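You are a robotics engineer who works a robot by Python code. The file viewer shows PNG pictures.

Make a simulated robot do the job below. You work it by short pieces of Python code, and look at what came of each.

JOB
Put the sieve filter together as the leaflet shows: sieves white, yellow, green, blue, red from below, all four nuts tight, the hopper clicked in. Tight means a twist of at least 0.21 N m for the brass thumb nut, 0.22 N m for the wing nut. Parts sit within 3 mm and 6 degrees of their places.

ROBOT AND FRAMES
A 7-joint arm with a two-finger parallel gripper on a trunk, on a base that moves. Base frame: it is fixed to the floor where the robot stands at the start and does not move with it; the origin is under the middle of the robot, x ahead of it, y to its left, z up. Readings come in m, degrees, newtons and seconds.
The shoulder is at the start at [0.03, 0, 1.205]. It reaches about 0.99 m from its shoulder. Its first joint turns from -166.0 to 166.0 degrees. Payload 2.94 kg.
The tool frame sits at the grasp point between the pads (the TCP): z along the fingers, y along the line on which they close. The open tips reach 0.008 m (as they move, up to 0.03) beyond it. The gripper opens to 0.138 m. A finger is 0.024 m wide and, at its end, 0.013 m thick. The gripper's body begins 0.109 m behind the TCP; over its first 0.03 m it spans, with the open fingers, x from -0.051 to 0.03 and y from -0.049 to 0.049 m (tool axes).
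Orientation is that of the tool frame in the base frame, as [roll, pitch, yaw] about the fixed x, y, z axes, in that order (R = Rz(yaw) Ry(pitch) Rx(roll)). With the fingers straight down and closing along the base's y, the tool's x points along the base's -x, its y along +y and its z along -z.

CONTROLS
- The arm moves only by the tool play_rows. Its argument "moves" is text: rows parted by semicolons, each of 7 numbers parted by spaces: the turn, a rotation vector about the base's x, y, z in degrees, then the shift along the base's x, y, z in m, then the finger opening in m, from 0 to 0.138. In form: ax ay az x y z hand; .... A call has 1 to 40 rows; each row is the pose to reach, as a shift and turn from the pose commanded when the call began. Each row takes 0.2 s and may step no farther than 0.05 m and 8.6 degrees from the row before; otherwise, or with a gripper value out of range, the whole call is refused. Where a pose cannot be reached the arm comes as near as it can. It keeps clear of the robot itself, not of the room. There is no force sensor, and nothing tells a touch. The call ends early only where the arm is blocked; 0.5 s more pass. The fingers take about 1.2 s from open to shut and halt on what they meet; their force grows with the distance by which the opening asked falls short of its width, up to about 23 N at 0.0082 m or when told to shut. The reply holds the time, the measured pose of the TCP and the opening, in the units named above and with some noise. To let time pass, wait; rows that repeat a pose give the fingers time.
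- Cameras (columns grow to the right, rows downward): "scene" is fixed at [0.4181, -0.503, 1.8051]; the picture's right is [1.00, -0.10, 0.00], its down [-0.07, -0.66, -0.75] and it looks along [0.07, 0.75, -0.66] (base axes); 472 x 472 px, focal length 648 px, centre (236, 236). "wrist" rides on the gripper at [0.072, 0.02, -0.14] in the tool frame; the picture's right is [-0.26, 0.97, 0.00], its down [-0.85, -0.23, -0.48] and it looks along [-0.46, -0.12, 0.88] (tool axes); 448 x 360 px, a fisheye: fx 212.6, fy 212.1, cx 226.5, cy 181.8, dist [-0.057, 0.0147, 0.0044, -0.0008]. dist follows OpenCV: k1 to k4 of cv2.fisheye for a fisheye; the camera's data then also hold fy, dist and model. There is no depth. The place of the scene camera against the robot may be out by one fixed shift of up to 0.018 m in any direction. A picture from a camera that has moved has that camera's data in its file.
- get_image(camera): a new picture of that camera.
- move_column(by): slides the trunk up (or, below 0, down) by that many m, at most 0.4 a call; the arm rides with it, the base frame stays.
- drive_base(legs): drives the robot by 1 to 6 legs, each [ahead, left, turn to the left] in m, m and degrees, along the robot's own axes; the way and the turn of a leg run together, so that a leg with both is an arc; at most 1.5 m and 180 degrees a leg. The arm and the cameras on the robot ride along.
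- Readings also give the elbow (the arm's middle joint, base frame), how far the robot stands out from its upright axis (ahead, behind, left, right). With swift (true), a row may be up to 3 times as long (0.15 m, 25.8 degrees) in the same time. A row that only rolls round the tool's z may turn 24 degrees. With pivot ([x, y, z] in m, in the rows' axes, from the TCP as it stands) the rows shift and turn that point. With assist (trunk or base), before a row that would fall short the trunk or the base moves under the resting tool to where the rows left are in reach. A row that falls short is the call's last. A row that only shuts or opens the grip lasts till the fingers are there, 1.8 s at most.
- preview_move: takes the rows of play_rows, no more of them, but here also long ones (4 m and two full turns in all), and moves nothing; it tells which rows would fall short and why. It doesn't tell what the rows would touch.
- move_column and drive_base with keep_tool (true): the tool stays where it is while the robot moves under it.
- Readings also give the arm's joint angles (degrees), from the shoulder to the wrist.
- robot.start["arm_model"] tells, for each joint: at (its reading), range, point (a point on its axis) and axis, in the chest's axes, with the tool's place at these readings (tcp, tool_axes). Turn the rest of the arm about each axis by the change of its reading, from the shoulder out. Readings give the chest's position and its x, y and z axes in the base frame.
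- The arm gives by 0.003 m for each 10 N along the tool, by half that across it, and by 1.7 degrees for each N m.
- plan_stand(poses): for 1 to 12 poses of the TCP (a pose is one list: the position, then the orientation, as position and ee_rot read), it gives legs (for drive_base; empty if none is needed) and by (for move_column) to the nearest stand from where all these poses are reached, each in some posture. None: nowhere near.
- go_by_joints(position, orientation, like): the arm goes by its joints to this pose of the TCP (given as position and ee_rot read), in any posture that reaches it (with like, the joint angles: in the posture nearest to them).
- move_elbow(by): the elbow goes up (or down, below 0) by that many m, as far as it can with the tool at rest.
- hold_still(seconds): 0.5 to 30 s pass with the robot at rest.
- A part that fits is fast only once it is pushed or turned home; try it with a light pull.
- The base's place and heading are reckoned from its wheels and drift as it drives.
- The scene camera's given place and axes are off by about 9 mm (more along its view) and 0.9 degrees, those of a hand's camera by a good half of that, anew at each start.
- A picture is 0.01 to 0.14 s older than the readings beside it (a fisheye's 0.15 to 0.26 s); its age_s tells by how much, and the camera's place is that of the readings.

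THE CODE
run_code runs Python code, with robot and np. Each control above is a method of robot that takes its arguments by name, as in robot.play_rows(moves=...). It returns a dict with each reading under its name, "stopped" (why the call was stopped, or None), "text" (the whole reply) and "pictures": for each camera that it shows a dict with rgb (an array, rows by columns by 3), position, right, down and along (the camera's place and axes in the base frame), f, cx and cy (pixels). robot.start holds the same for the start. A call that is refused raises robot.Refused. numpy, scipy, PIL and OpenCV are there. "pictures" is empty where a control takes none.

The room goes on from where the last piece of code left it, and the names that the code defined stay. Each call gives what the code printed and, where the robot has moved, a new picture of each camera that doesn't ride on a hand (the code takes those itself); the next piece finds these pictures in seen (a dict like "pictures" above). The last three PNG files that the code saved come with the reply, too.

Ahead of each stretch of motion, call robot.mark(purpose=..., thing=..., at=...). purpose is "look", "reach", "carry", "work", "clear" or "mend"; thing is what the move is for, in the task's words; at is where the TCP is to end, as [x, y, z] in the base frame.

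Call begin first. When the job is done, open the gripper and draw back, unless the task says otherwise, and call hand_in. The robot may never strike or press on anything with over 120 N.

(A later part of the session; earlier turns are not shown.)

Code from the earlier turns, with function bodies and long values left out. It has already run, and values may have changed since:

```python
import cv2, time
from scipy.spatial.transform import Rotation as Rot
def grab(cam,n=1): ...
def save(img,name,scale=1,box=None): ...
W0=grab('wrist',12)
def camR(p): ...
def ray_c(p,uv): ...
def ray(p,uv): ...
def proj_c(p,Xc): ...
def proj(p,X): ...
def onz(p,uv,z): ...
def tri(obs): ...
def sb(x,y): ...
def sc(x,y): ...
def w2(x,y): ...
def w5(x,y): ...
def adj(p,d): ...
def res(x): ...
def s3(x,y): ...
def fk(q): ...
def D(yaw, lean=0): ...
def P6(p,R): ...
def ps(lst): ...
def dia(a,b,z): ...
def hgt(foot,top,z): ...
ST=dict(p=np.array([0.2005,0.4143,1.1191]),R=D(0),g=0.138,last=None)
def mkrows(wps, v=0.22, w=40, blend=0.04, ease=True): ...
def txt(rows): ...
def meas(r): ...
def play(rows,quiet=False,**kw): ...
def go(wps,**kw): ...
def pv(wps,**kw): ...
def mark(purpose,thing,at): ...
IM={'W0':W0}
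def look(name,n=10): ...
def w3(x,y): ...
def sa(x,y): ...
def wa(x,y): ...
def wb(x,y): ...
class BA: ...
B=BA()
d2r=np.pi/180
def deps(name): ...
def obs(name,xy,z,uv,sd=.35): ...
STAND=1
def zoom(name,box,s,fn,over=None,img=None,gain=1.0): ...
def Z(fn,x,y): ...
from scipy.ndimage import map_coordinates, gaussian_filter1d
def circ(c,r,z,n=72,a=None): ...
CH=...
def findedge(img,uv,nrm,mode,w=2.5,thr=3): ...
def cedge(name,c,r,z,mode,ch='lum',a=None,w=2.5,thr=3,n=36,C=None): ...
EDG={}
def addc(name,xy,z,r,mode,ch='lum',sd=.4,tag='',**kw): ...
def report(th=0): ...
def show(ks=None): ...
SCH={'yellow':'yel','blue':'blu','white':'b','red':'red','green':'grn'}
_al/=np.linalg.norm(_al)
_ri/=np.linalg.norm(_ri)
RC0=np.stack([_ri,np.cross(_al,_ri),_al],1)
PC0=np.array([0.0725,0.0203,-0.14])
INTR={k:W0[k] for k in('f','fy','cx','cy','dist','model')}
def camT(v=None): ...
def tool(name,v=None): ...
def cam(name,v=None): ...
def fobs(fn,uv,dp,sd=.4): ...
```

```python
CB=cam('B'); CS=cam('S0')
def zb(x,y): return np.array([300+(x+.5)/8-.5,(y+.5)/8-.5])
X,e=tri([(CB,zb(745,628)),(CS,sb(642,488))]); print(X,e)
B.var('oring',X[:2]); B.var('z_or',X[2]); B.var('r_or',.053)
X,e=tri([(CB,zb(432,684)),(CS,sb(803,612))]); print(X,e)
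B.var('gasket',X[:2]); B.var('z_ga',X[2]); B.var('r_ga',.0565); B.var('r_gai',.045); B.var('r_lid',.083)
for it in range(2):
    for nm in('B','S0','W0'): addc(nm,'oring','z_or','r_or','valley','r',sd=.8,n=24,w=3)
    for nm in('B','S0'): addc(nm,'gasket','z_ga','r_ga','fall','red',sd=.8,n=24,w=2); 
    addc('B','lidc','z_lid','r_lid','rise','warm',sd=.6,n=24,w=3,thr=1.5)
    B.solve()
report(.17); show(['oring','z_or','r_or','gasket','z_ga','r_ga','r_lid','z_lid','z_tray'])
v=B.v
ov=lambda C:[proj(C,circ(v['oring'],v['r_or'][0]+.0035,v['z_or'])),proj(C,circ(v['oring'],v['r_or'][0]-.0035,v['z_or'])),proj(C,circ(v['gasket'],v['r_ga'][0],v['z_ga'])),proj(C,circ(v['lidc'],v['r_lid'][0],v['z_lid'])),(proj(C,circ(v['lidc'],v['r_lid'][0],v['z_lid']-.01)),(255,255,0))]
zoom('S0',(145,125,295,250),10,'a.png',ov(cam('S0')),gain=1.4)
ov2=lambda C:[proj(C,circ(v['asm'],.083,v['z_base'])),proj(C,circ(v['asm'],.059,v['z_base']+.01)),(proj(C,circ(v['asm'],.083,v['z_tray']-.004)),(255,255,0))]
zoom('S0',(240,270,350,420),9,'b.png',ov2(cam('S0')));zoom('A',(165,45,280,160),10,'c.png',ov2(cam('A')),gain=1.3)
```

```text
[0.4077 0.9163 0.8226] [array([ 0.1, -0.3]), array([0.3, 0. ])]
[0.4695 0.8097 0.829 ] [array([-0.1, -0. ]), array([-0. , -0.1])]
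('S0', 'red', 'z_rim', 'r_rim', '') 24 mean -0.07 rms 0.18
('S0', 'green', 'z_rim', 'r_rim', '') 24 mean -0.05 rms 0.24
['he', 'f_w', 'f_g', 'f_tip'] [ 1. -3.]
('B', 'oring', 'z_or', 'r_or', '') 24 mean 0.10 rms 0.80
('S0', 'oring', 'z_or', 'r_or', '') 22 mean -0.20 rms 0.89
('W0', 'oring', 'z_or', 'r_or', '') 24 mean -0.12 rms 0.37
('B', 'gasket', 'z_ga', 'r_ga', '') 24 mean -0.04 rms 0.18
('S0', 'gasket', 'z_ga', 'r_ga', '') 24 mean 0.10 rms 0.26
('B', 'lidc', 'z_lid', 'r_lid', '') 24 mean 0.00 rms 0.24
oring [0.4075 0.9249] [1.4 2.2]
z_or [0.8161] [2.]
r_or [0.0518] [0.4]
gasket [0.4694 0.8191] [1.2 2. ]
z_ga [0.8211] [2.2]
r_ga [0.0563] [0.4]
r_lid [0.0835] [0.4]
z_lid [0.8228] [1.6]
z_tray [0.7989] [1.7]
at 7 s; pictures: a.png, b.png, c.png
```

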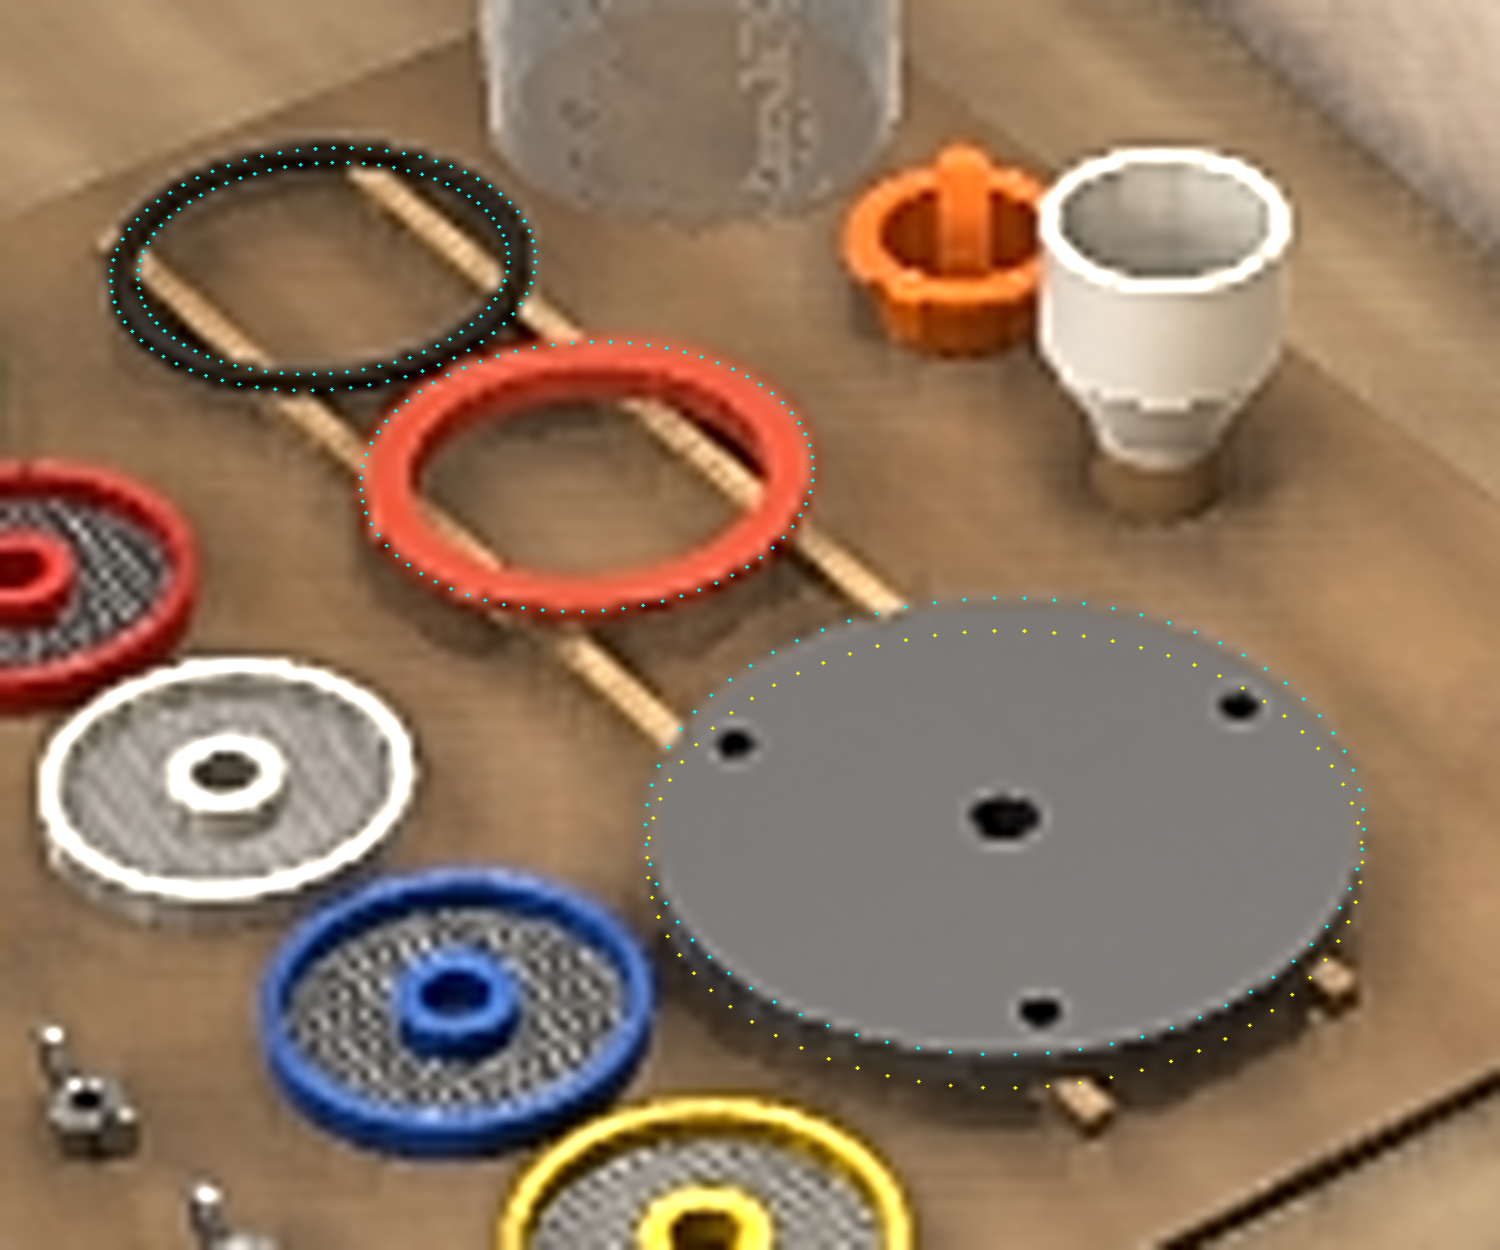

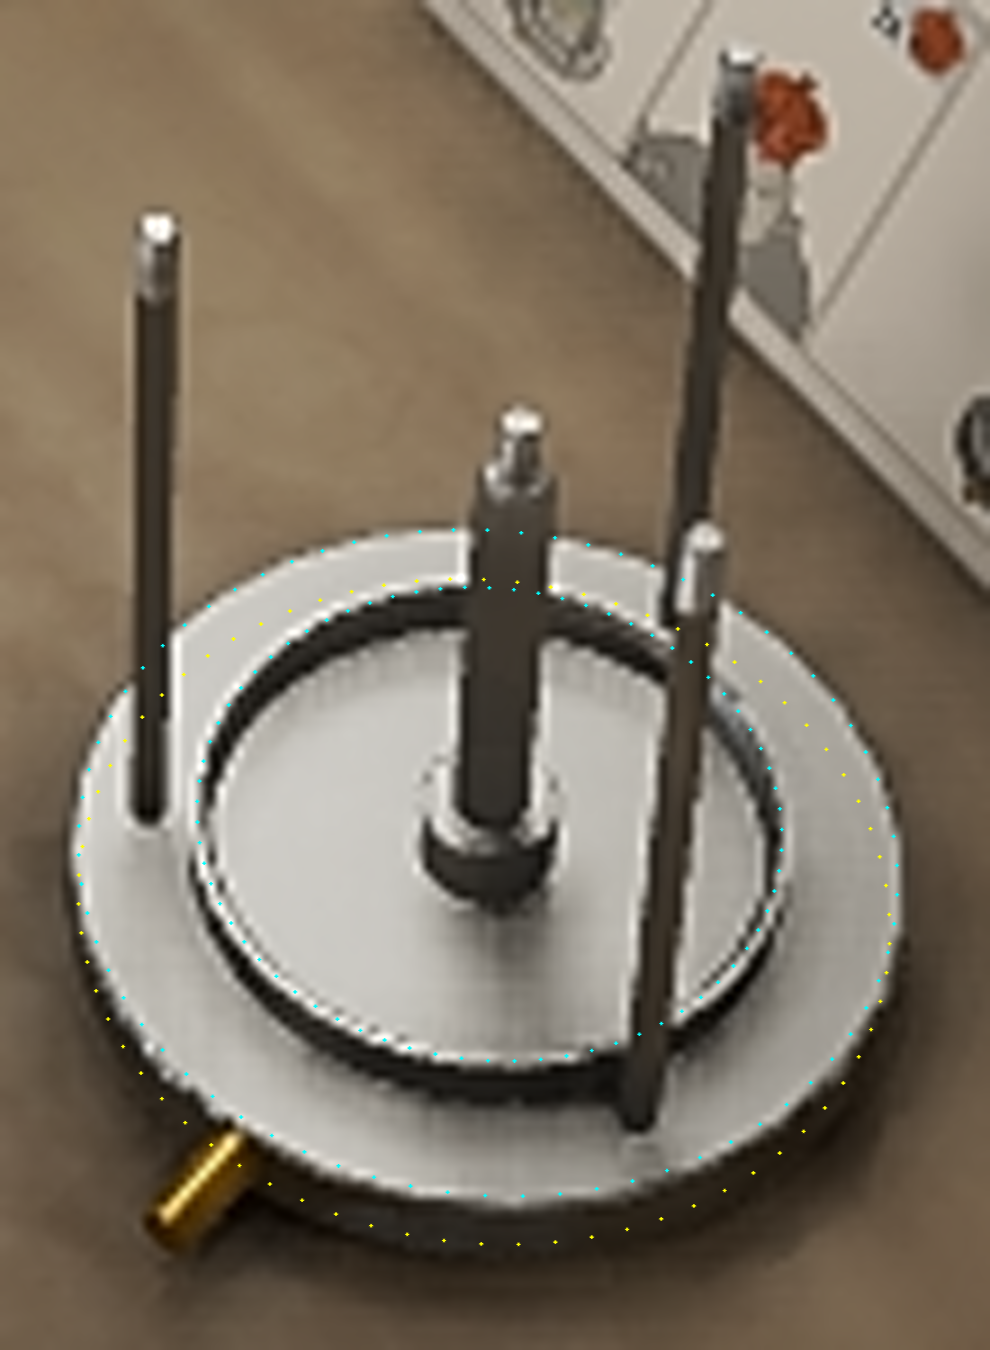

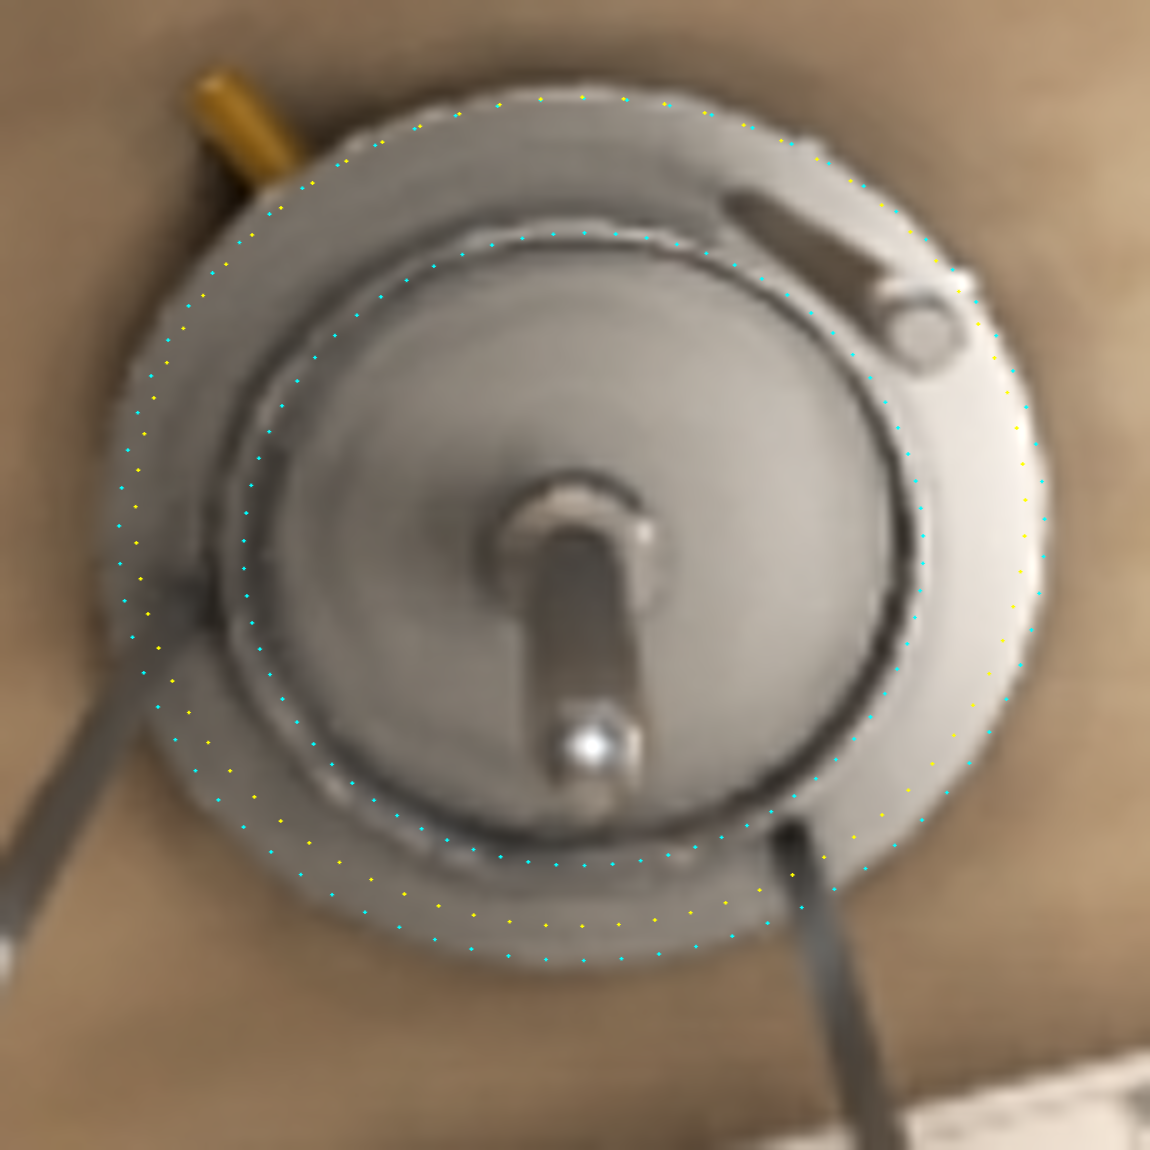

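```python
Rg=D(70,5); c=np.r_[B.v['oring'],.816]
pre=c-Rg.apply([0,0,.075])
wp=[([.45,.82,.99],None,None),(pre,Rg,.126)]
wp[0]=(wp[0][0],D(55,6),.130)
print(pv(wp+[(c-Rg.apply([0,0,.012]),Rg,.126)]))
mark('reach','O-ring',pre); r=go(wp,blend=.08)
p=look('C'); C=cam('C'); v=B.v
zoom('C',(0,0,448,300),3,'a.png',[proj(C,circ(v['oring'],v['r_or'][0],v['z_or']))]+[proj(C,circ(v[k],v['r_rim'][0],v['z_rim'],36)) for k in SCH])
```

```text
13 every row is in reach
True
t 9.5 rows 11 p [0.4047 0.9173 0.8919] dp mm [-0.6 -1.5  1.2] dR [-0.2  -0.25 -0.23] gap 0.1269 q [-41.4, 73.3, 33.4, 48.6, -35.6, 60.7, -1.2] chest 1.204 stop None
C cam in cmd tool [ 0.0739  0.021  -0.1403] [-0.4602 -0.1316  0.878 ] [-0.2662  0.9639  0.0048]
at 10 s; pictures: scene, a.png
```

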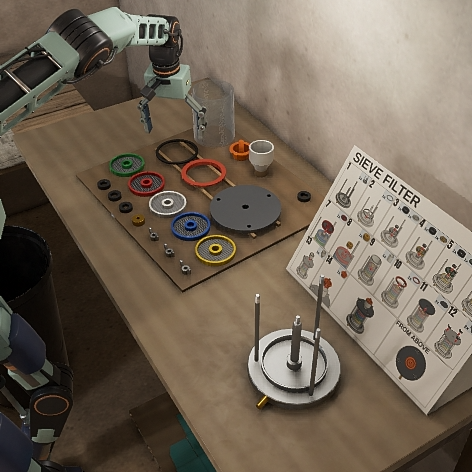

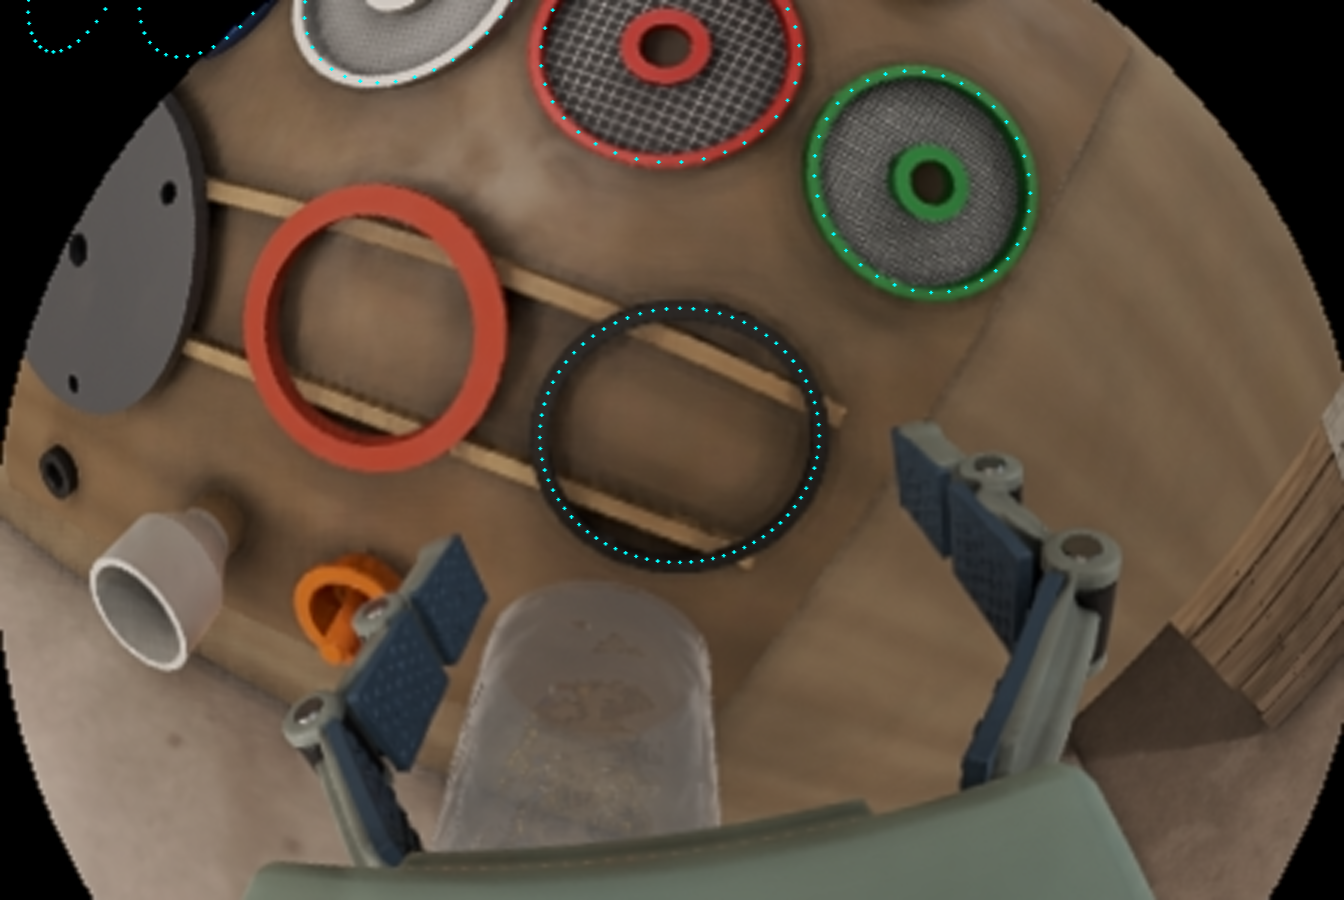

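```python
def pic_tool(p):
    R=Rot.from_matrix(camR(p)@RC0.T); return p['position']-R.apply(PC0),R
def setpose(name):
    p=IM[name]; a,Ra=meas(p['read']); b,Rb=pic_tool(p); p['tp']=(a+b)/2; p['tR']=Rot.concatenate([Ra,Rb]).mean().as_matrix()
for nm in('W0','A','B','C'): setpose(nm)
B.var('r_hole',.009);B.var('r_hub',.014)
for it in range(2):
    for k in('white','red','green'): addc('C',k,'z_rim','r_rim','ridge',{'white':'b','red':'red','green':'grn'}[k],sd=.6,n=24)
    addc('C','gasket','z_ga','r_ga','fall','red',sd=.8,n=24,w=2)
    B.solve()
zoom('C',(160,85,300,200),10,'a.png',gain=2.2); zoom('C',(285,125,395,255),10,'b.png',gain=1.6); zoom('C',(80,165,190,295),10,'c.png',gain=1.6)
show(['he','z_rim','z_ga','r_ga','z_tray','n_C'])
```

```text
he [ 0.0004  0.0002 -0.004  -0.0001  0.0041 -0.0063] [0.3 0.3 0.8 1.8 1.6 0.8]
z_rim [0.8156] [1.1]
z_ga [0.8239] [1.1]
r_ga [0.0555] [0.2]
z_tray [0.8003] [1.5]
n_C [-0.0002 -0.0002 -0.0003  0.0001 -0.001  -0.0008] [0.5 0.5 0.4 2.  1.9 1.8]
at 10 s; pictures: a.png, b.png, c.png
```

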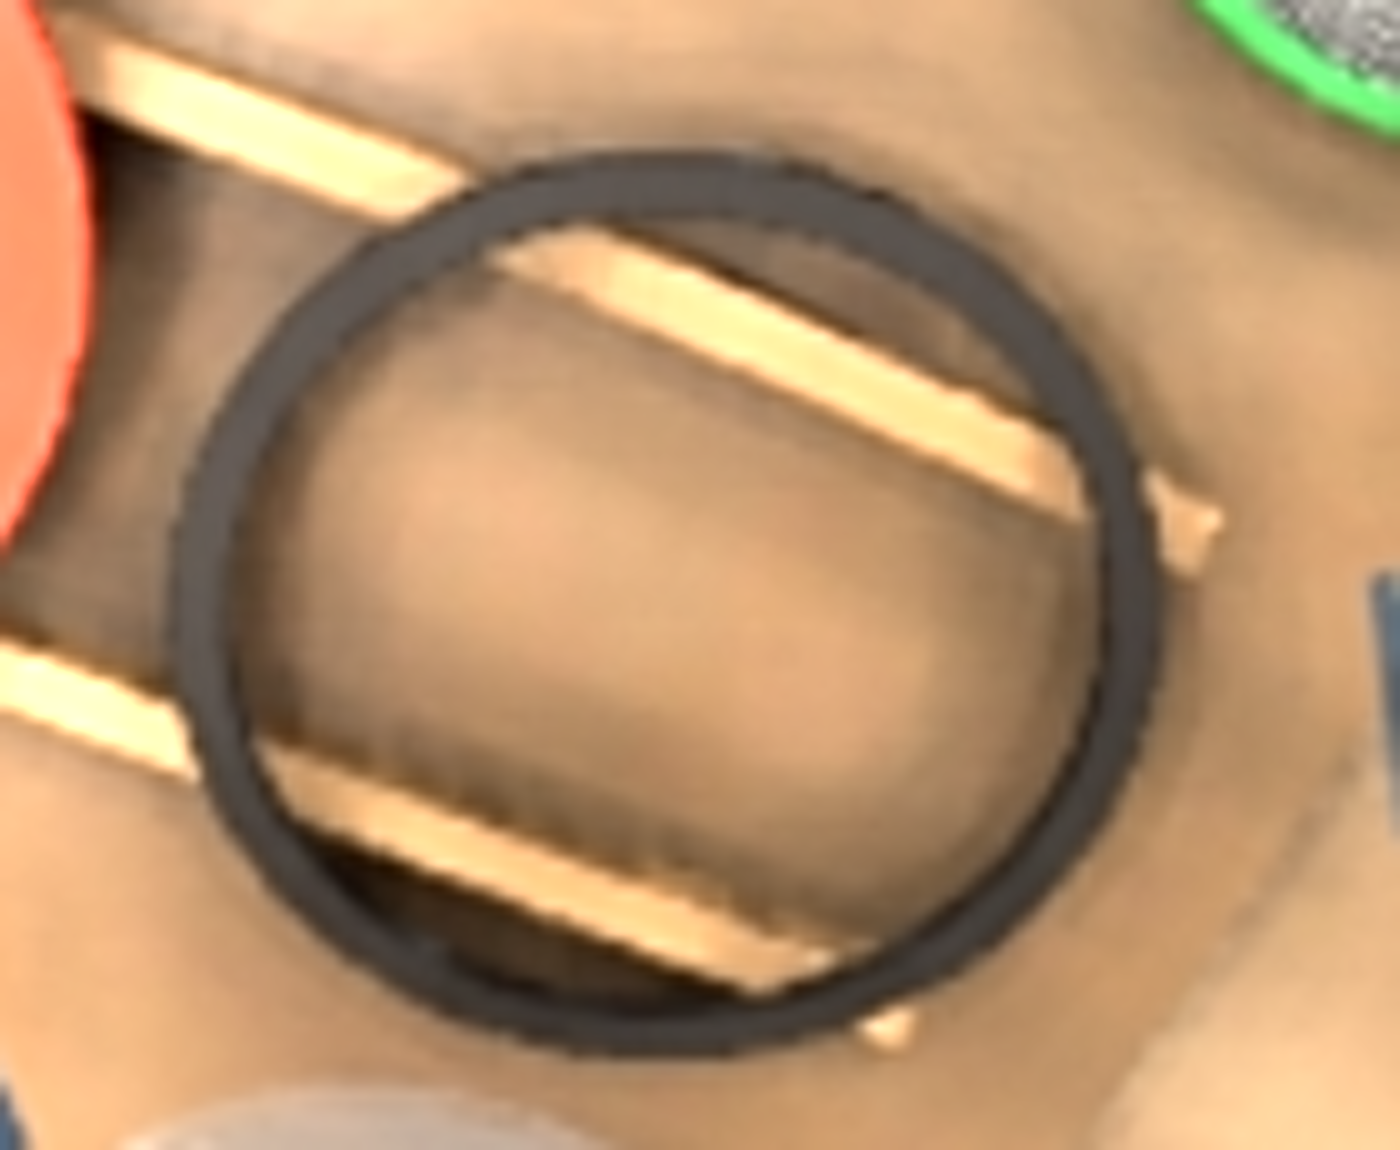

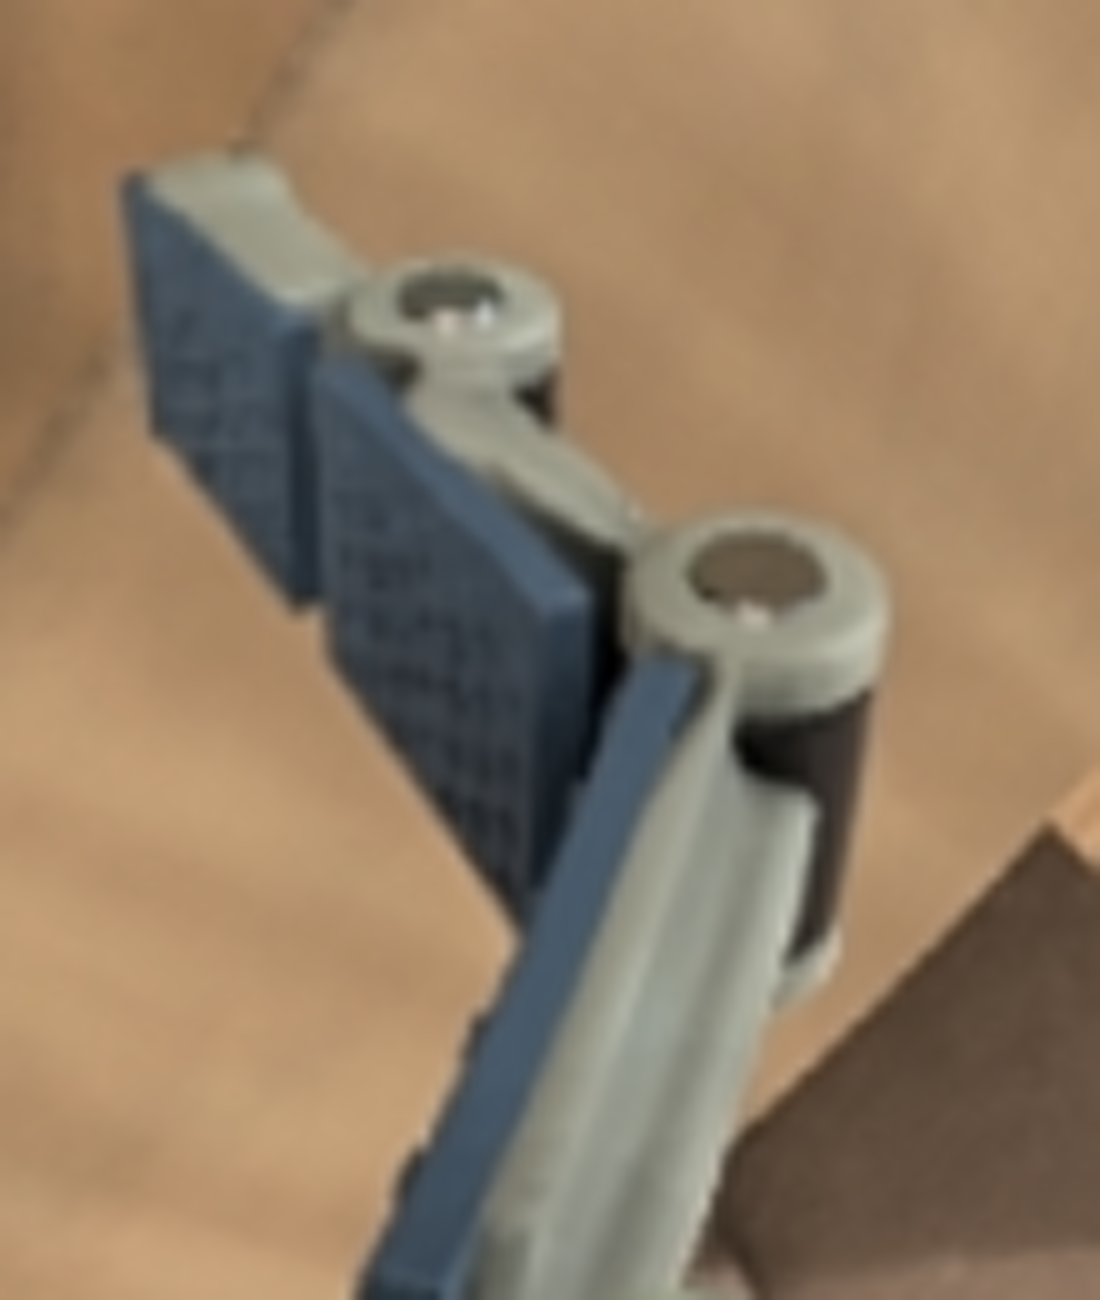

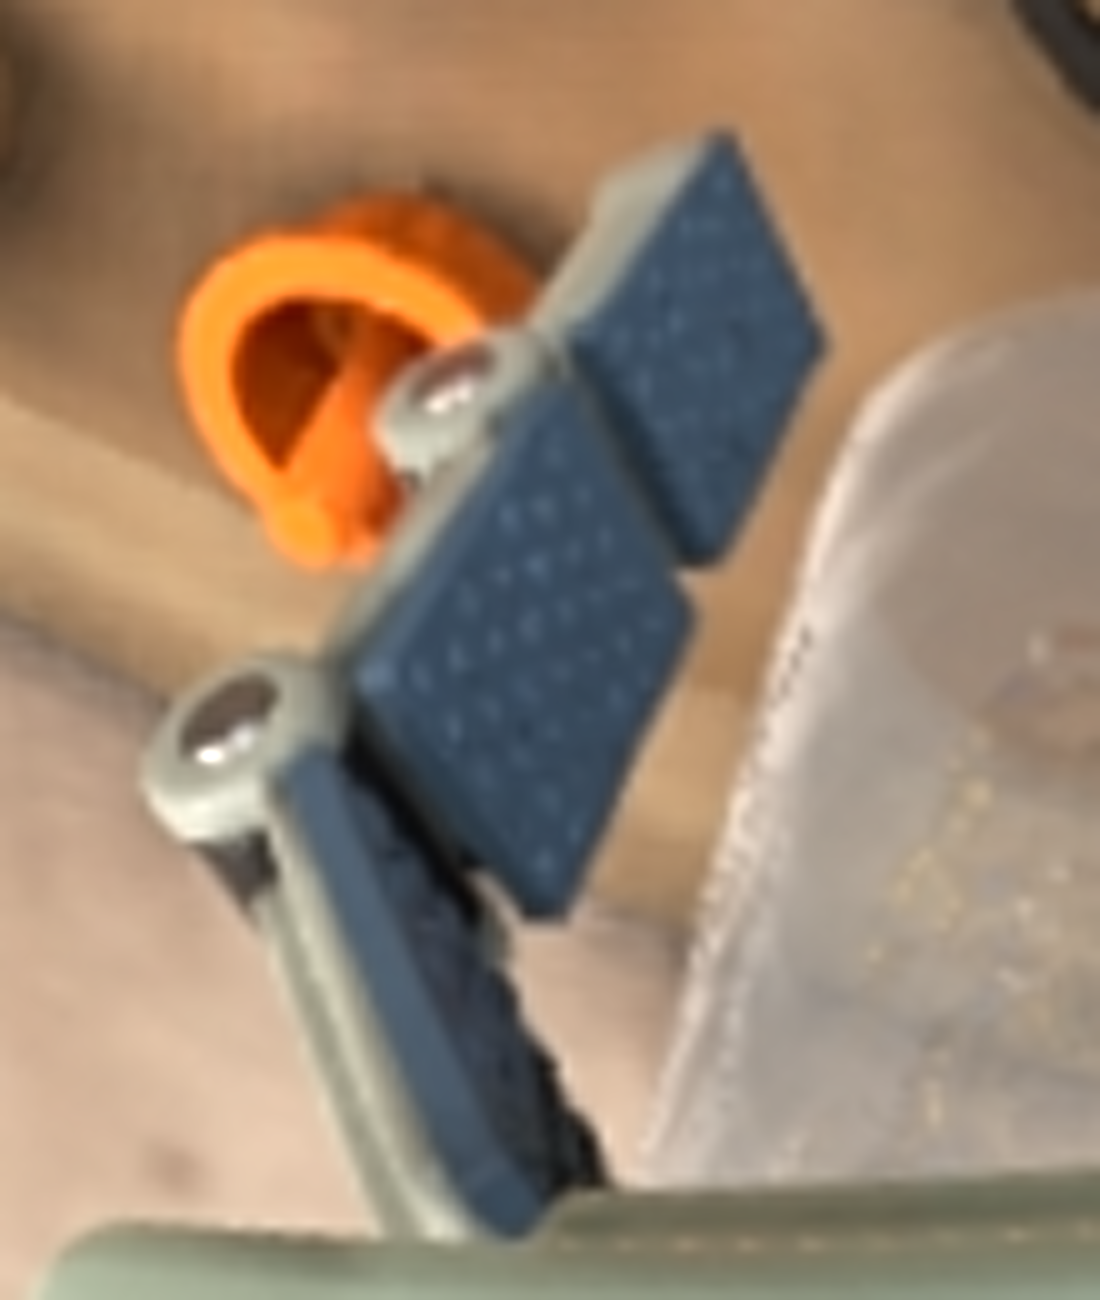

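```python
def onplane(C,uv,ax,val):
    d=ray(C,uv); return C['position']+d*((val-C['position'][ax])/d[:,ax])[:,None]
CT=camT()
print('pins',onplane(CT,[Z('b',758,572),Z('c',229,717)],0,B.v['f_pin2'][0]),B.v['f_pin2'],onplane(CT,[Z('b',452,298),Z('c',450,380)],0,B.v['f_pin1'][0]),B.v['f_pin1'])
def drop(pred): B.terms=[t for t in B.terms if not pred(t)]
drop(lambda t:'r_or' in t[1])
def arcs(name,c,r,C=None):
    C=cam(name) if C is None else C; a=np.arange(0,360,10.); P=circ(c,r,0,a=a)[:,:2]; n=(P-c)/r; s=((P-C['position'][:2])*n).sum(1)
    return a[s>0],a[s<-0.02]   # top edge is the outline / foot is the outline
B.var('r_oo',.0555);B.var('z_ot',.819);B.var('z_ob',.814); B.var('r_oi',.049)
for it in range(3):
    for nm in('C','B','S0','W0'):
        far,near=arcs(nm,B.v['oring'],.055)
        addc(nm,'oring','z_ot','r_oo','rise','r',sd=.5,a=far,w=2,thr=4)
        if len(near)>3: addc(nm,'oring','z_ob','r_oo','rise','r',sd=.5,a=near,w=2,thr=4)
    B.solve()
report(.2); show(['oring','r_oo','z_ot','z_ob','z_tray','z_ga','z_lid','he'])
```

```text
pins [[ 0.0119  0.0768 -0.0619]
 [ 0.0119 -0.0766 -0.0618]] [ 0.0119  0.0824 -0.067 ] [[ 0.0111  0.0766 -0.0212]
 [ 0.0111 -0.077  -0.0215]] [ 0.0111  0.0823 -0.0267]
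('S0', 'green', 'z_rim', 'r_rim', '') 24 mean -0.05 rms 0.32
['he', 'f_w', 'f_g', 'f_tip'] [ 0.9 -2.6]
['he', 'f_w', 'f_g', 'f_tip'] [ 1.  -3.2]
('S0', 'gasket', 'z_ga', 'r_ga', '') 24 mean 0.27 rms 0.35
('B', 'lidc', 'z_lid', 'r_lid', '') 24 mean 0.00 rms 0.24
('C', 'white', 'z_rim', 'r_rim', '') 10 mean 0.21 rms 0.51
('C', 'red', 'z_rim', 'r_rim', '') 15 mean -0.11 rms 0.20
('C', 'gasket', 'z_ga', 'r_ga', '') 24 mean -0.12 rms 0.23
('C', 'oring', 'z_ob', 'r_oo', '') 8 mean -0.06 rms 0.22
('B', 'oring', 'z_ob', 'r_oo', '') 12 mean 0.20 rms 0.65
('S0', 'oring', 'z_ob', 'r_oo', '') 16 mean 0.23 rms 0.67
('W0', 'oring', 'z_ob', 'r_oo', '') 14 mean -0.17 rms 0.25
oring [0.4076 0.925 ] [0.6 0.7]
r_oo [0.0548] [0.3]
z_ot [0.8195] [1.3]
z_ob [0.8143] [1.2]
z_tray [0.8001] [1.5]
z_ga [0.8238] [1.1]
z_lid [0.8243] [1.2]
he [ 0.0005  0.0002 -0.004  -0.0006  0.004  -0.0064] [0.3 0.3 0.8 1.8 1.6 0.8]
at 10 s; pictures: none, as the robot has not moved
```

```python
def tip(g): return 0.03-0.074+np.sqrt(0.074**2-(g/2+0.0135-0.03)**2)
def offsets(names=None,verbose=True):
    out=[]
    for nm,p in IM.items():
        if p.get('stand')==STAND and 'cp' in p and (names is None or nm in names):
            t,R=tool(nm); a,Ra=meas(p['read']); b,Rb=pic_tool(p); f=lambda t,R:np.r_[(t-p['cp'])*1e3,np.degrees((R*p['cR'].inv()).as_rotvec())]
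            out.append(f(t,Rot.from_matrix(R)))
            if verbose: print(nm,'BA',out[-1].round(2),'read',f(a,Ra).round(2),'pic',f(b,Rb).round(2))
    return np.array(out)
def relabel(d):
    dp=np.array(d[:3])*1e-3; dR=Rot.from_rotvec(np.radians(d[3:])); ST['p']=ST['p']+dp; ST['R']=dR*ST['R']
    for p in IM.values():
        if p.get('stand')==STAND and 'cp' in p: p['cp']=p['cp']+dp; p['cR']=dR*p['cR']
    for e in LOG: e[0]=e[0]+dp; e[1]=dR*e[1]
LOG=[]
relabel(offsets().mean(0))
def grip(g,n=1,**kw): return play([(ST['p'].copy(),ST['R'],g)]*n,**kw)
G=np.r_[B.v['oring'],.8148]-Rg.apply([0,0,tip(.110)])
mark('reach','O-ring',G)
go([(G-Rg.apply([0,0,.015]),Rg,.123,.12),(G,Rg,.123,.05)],blend=0)
grip(.103)
p=look('D'); setpose('D'); C=cam('D'); v=B.v
zoom('D',(80,60,400,300),4,'a.png',[proj(C,circ(v['oring'],v['r_oo'][0],v['z_ot']))],gain=1.5)
```

```text
B BA [-0.28  0.04  0.49 -0.05 -0.11  0.01] read [0. 0. 0. 0. 0. 0.] pic [-0.86 -0.27  0.43 -0.16 -0.06  0.06]
C BA [-0.61 -1.61  0.49 -0.08 -0.33 -0.28] read [-0.61 -1.49  1.19 -0.2  -0.25 -0.23] pic [-0.26 -1.38  0.31 -0.04 -0.27 -0.22]
t 11.0 rows 5 p [0.4077 0.9249 0.8347] dp mm [0.7 1.5 0.8] dR [-0.  -0.   0.5] gap 0.1229 q [-43.8, 81.4, 32.4, 40.4, -35.6, 59.8, -4.0] chest 1.204 stop None
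t 12.0 rows 1 p [0.4066 0.9248 0.8383] dp mm [-0.4  1.4  4.4] dR [-0.03 -0.09  0.39] gap 0.11 q [-43.9, 81.1, 32.4, 40.4, -35.6, 60.1, -3.9] chest 1.2042 stop None
D cam in cmd tool [ 0.0693  0.0201 -0.1452] [-0.4603 -0.1234  0.8791] [-0.2545  0.9671  0.0026]
at 12 s; pictures: scene, a.png
```

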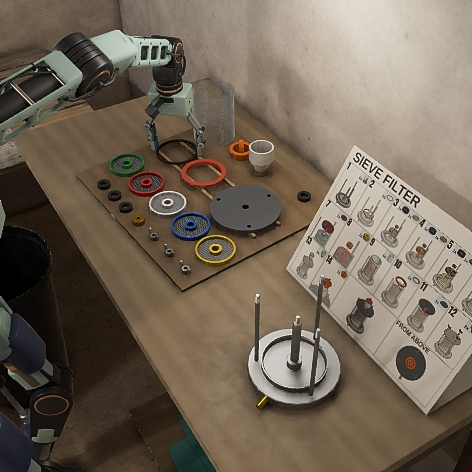

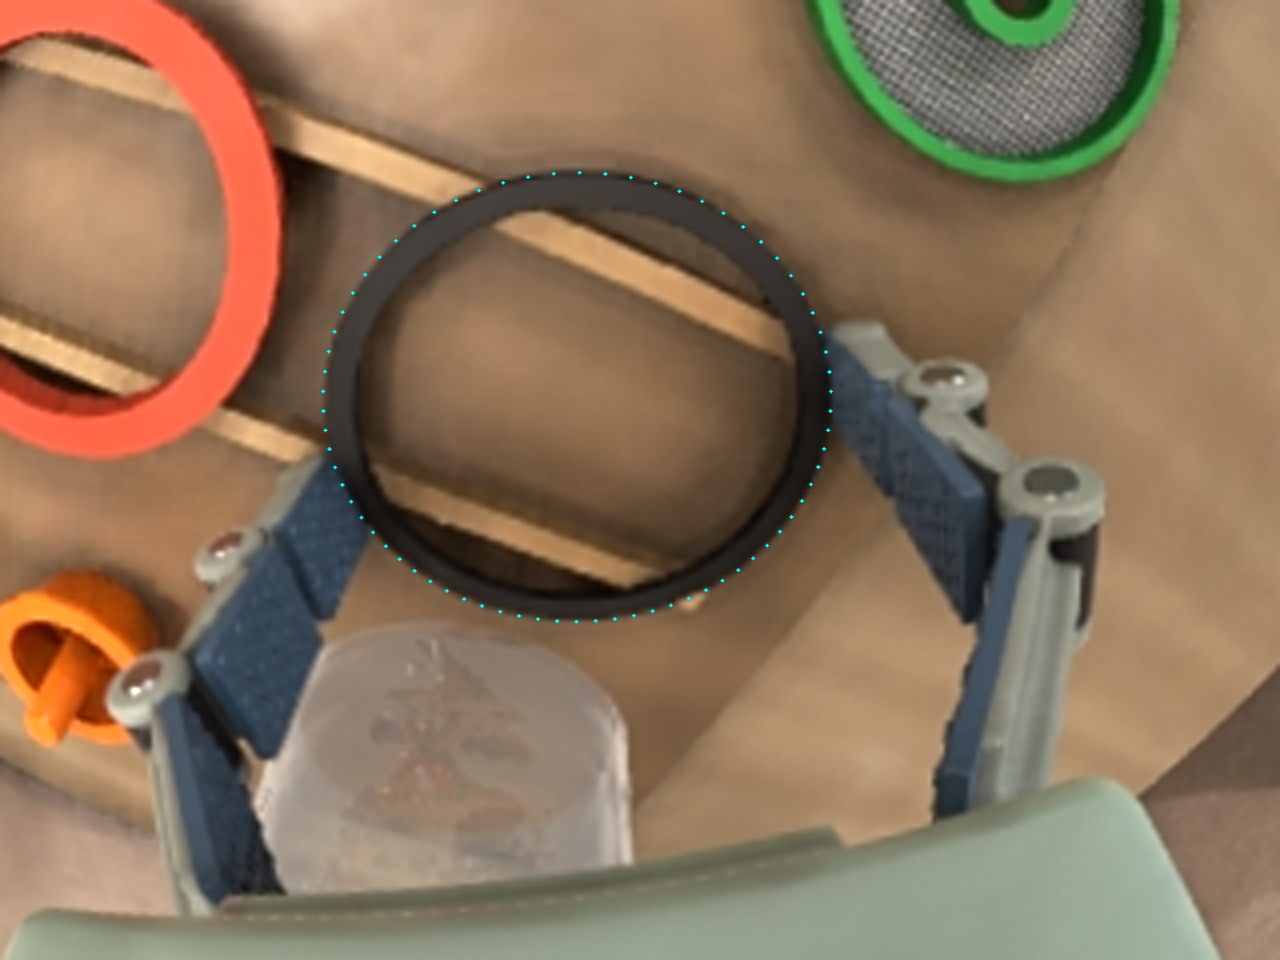

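```python
for it in range(2):
    addc('D','gasket','z_ga','r_ga','fall','red',sd=.8,n=36,w=3); addc('D','green','z_rim','r_rim','ridge','grn',sd=.6,n=36,w=3); B.solve()
print(tool('D'),B.v['n_D'],IM['D']['tp'])
zoom('D',(260,120,370,230),10,'a.png',gain=1.6); zoom('D',(100,150,200,260),10,'b.png',gain=1.6)
IM['S1']=grab('scene',6); IM['S1']['stand']=1
t,R=tool('D'); g=.110
Pt=np.array([[sx*.012,sy*g/2,tip(g)] for sx in(1,-1) for sy in (1,-1)])@R.T+t; print(Pt)
zoom('S1',(135,105,220,185),13,'c.png',[proj(cam('S1'),Pt)],gain=1.5)
```

```text
(array([0.4076, 0.9251, 0.8385]), array([[-0.3336, -0.9422,  0.0327],
       [-0.9387,  0.3351,  0.0806],
       [-0.0869, -0.0038, -0.9962]])) [ 0.0004 -0.0004 -0.0004 -0.0004 -0.0014 -0.0004] [0.4072 0.9255 0.8388]
[[0.3524 0.9338 0.8181]
 [0.456  0.897  0.8185]
 [0.3604 0.9564 0.8202]
 [0.464  0.9195 0.8206]]
at 12 s; pictures: a.png, b.png, c.png
```

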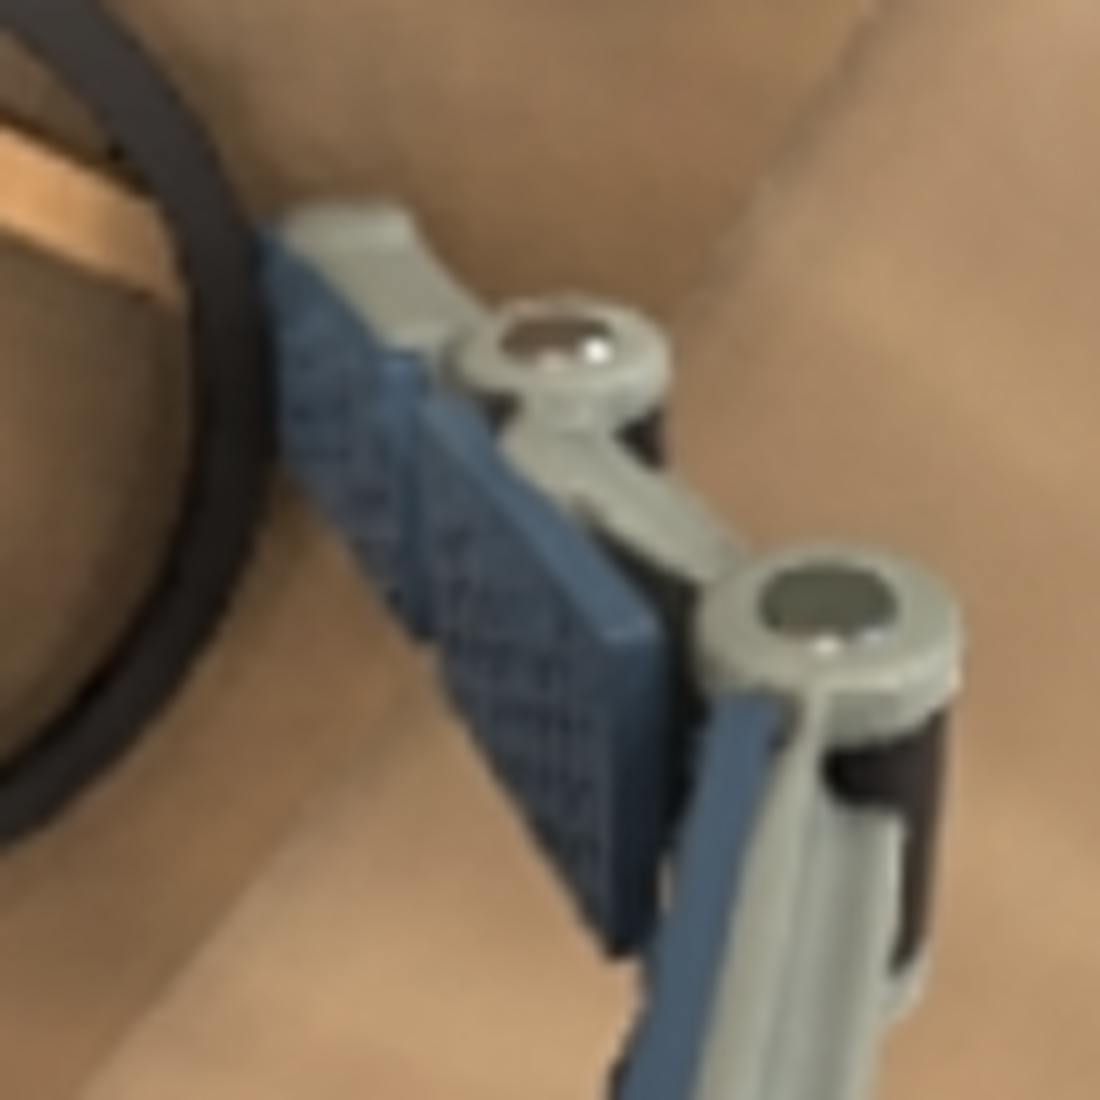

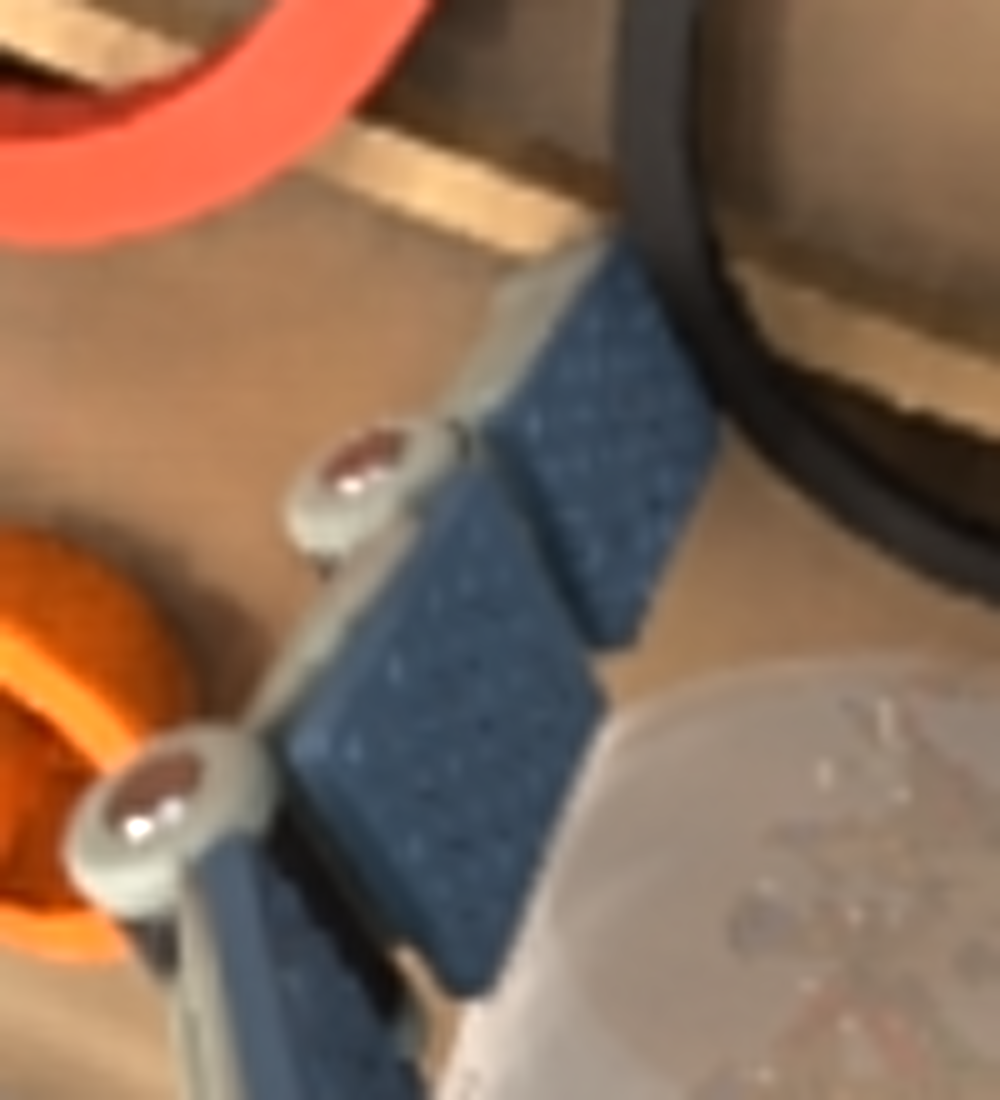

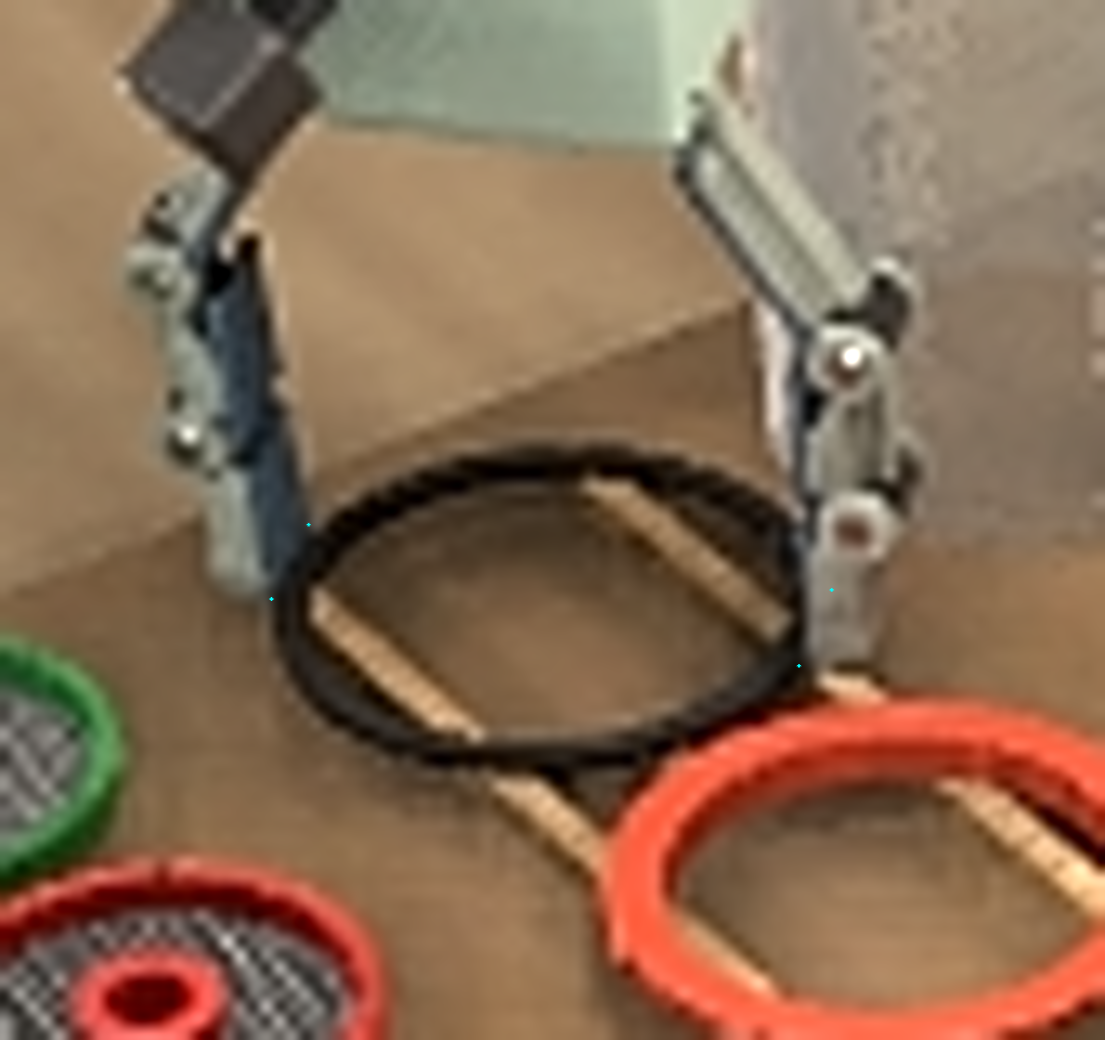

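```python
CC=cam('C')
zc=lambda x,y:np.array([160+(x+.5)/10-.5,85+(y+.5)/10-.5])
Pn=onz(CC,[zc(120,75),zc(1060,485)],.815); Pf=onz(CC,[zc(20,680),zc(760,965)],.815); print(Pn,Pf)
d=Pn[1]-Pn[0]; ang=np.arctan2(d[1],d[0]); print(np.degrees(ang))
B.var('rail_a',ang); un=lambda a:np.array([np.sin(a),-np.cos(a)]); vn=lambda a:np.array([np.cos(a),np.sin(a)])
O=np.array([.44,.87]); B.var('rail_n',(Pn[0,:2]-O)@un(ang)); B.var('rail_f',(Pf[0,:2]-O)@un(ang)); B.var('z_rail',.815); B.var('rail_w',.004)
def addline(name,rk,side,ss,sd=.5):
    key=(name,rk,side); drop(lambda t:getattr(t[0],'key',None)==key); v=B.v; C=cam(name); a=v['rail_a'][0]
    Pf_=lambda du:np.c_[O+np.outer(ss,vn(a))+(v[rk][0]+side*v['rail_w'][0]+du)*un(a),np.full(len(ss),v['z_rail'][0])]
    uv=proj(C,Pf_(0)); t=proj(C,Pf_(0)+np.r_[vn(a),0]*1e-3)-uv; t/=np.linalg.norm(t,axis=1,keepdims=True); nr=np.c_[-t[:,1],t[:,0]]
    k=(nr*(proj(C,Pf_(1e-4*side))-uv)/1e-4).sum(1); nr*=np.sign(k)[:,None]; k=np.abs(k)
    q,ok,_=findedge(IM[name]['avg']@np.array(CH['lum']),uv,nr,'fall',2,5); q=q[ok];k=k[ok]
    if len(q)<2: return
    def f(v):
        P=onz(cam(name,v),q,v['z_rail'][0])[:,:2]; return ((P-O)@un(v['rail_a'][0])-v[rk][0]-side*v['rail_w'][0])*k/sd
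    f.key=key; f.sd=sd; B.terms.append((f,deps(name)+[rk,'z_rail','rail_a','rail_w']))
so=(B.v['oring']-O)@vn(ang); sg=(B.v['gasket']-O)@vn(ang); print(so,sg)
ss=np.r_[so+np.linspace(-.02,.02,5),sg+np.linspace(-.015,.015,3),sg-.066+np.linspace(-.008,.008,3)]
for it in range(3):
    for nm in('C','B','S0','D','W0'):
        for rk in('rail_n','rail_f'):
            for side in(1,-1): addline(nm,rk,side,ss[:5] if nm in('D','W0') else ss)
    B.solve()
report(.25); show(['rail_n','rail_f','rail_w','z_rail','z_ot','z_ob','z_ga','z_lid','z_tray','he'])
```

```text
[[0.4152 0.8403 0.815 ]
 [0.3621 0.9351 0.815 ]] [[0.4699 0.8862 0.815 ]
 [0.4232 0.9678 0.815 ]]
119.26978111715086
0.06422086088239569 -0.06019225531089578
('S0', 'green', 'z_rim', 'r_rim', '') 24 mean -0.06 rms 0.34
['he', 'f_w', 'f_g', 'f_tip'] [ 0.9 -2.5]
['he', 'f_w', 'f_g', 'f_tip'] [ 0.9 -3.1]
('S0', 'gasket', 'z_ga', 'r_ga', '') 24 mean 0.29 rms 0.38
('C', 'white', 'z_rim', 'r_rim', '') 10 mean 0.26 rms 0.53
('B', 'oring', 'z_ob', 'r_oo', '') 12 mean 0.21 rms 0.65
('S0', 'oring', 'z_ob', 'r_oo', '') 16 mean 0.21 rms 0.67
('D', 'gasket', 'z_ga', 'r_ga', '') 36 mean -0.05 rms 0.30
('D', 'green', 'z_rim', 'r_rim', '') 36 mean 0.12 rms 0.40
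('B', 'rail_n', -1) 11 mean 0.15 rms 0.43
('S0', 'rail_n', 1) 11 mean 0.02 rms 0.30
('S0', 'rail_n', -1) 9 mean -0.02 rms 0.41
('D', 'rail_f', -1) 5 mean -0.26 rms 0.27
('W0', 'rail_f', 1) 5 mean 0.70 rms 0.85
rail_n [-0.0358] [0.5]
rail_f [0.0339] [0.7]
rail_w [0.0038] [0.1]
z_rail [0.8151] [1.1]
z_ot [0.8195] [1.2]
z_ob [0.8143] [1.1]
z_ga [0.8237] [1.]
z_lid [0.8244] [1.1]
z_tray [0.8003] [1.5]
he [ 0.0005  0.0002 -0.0042 -0.      0.004  -0.0066] [0.3 0.3 0.8 1.6 1.5 0.8]
at 12 s; pictures: none, as the robot has not moved
```

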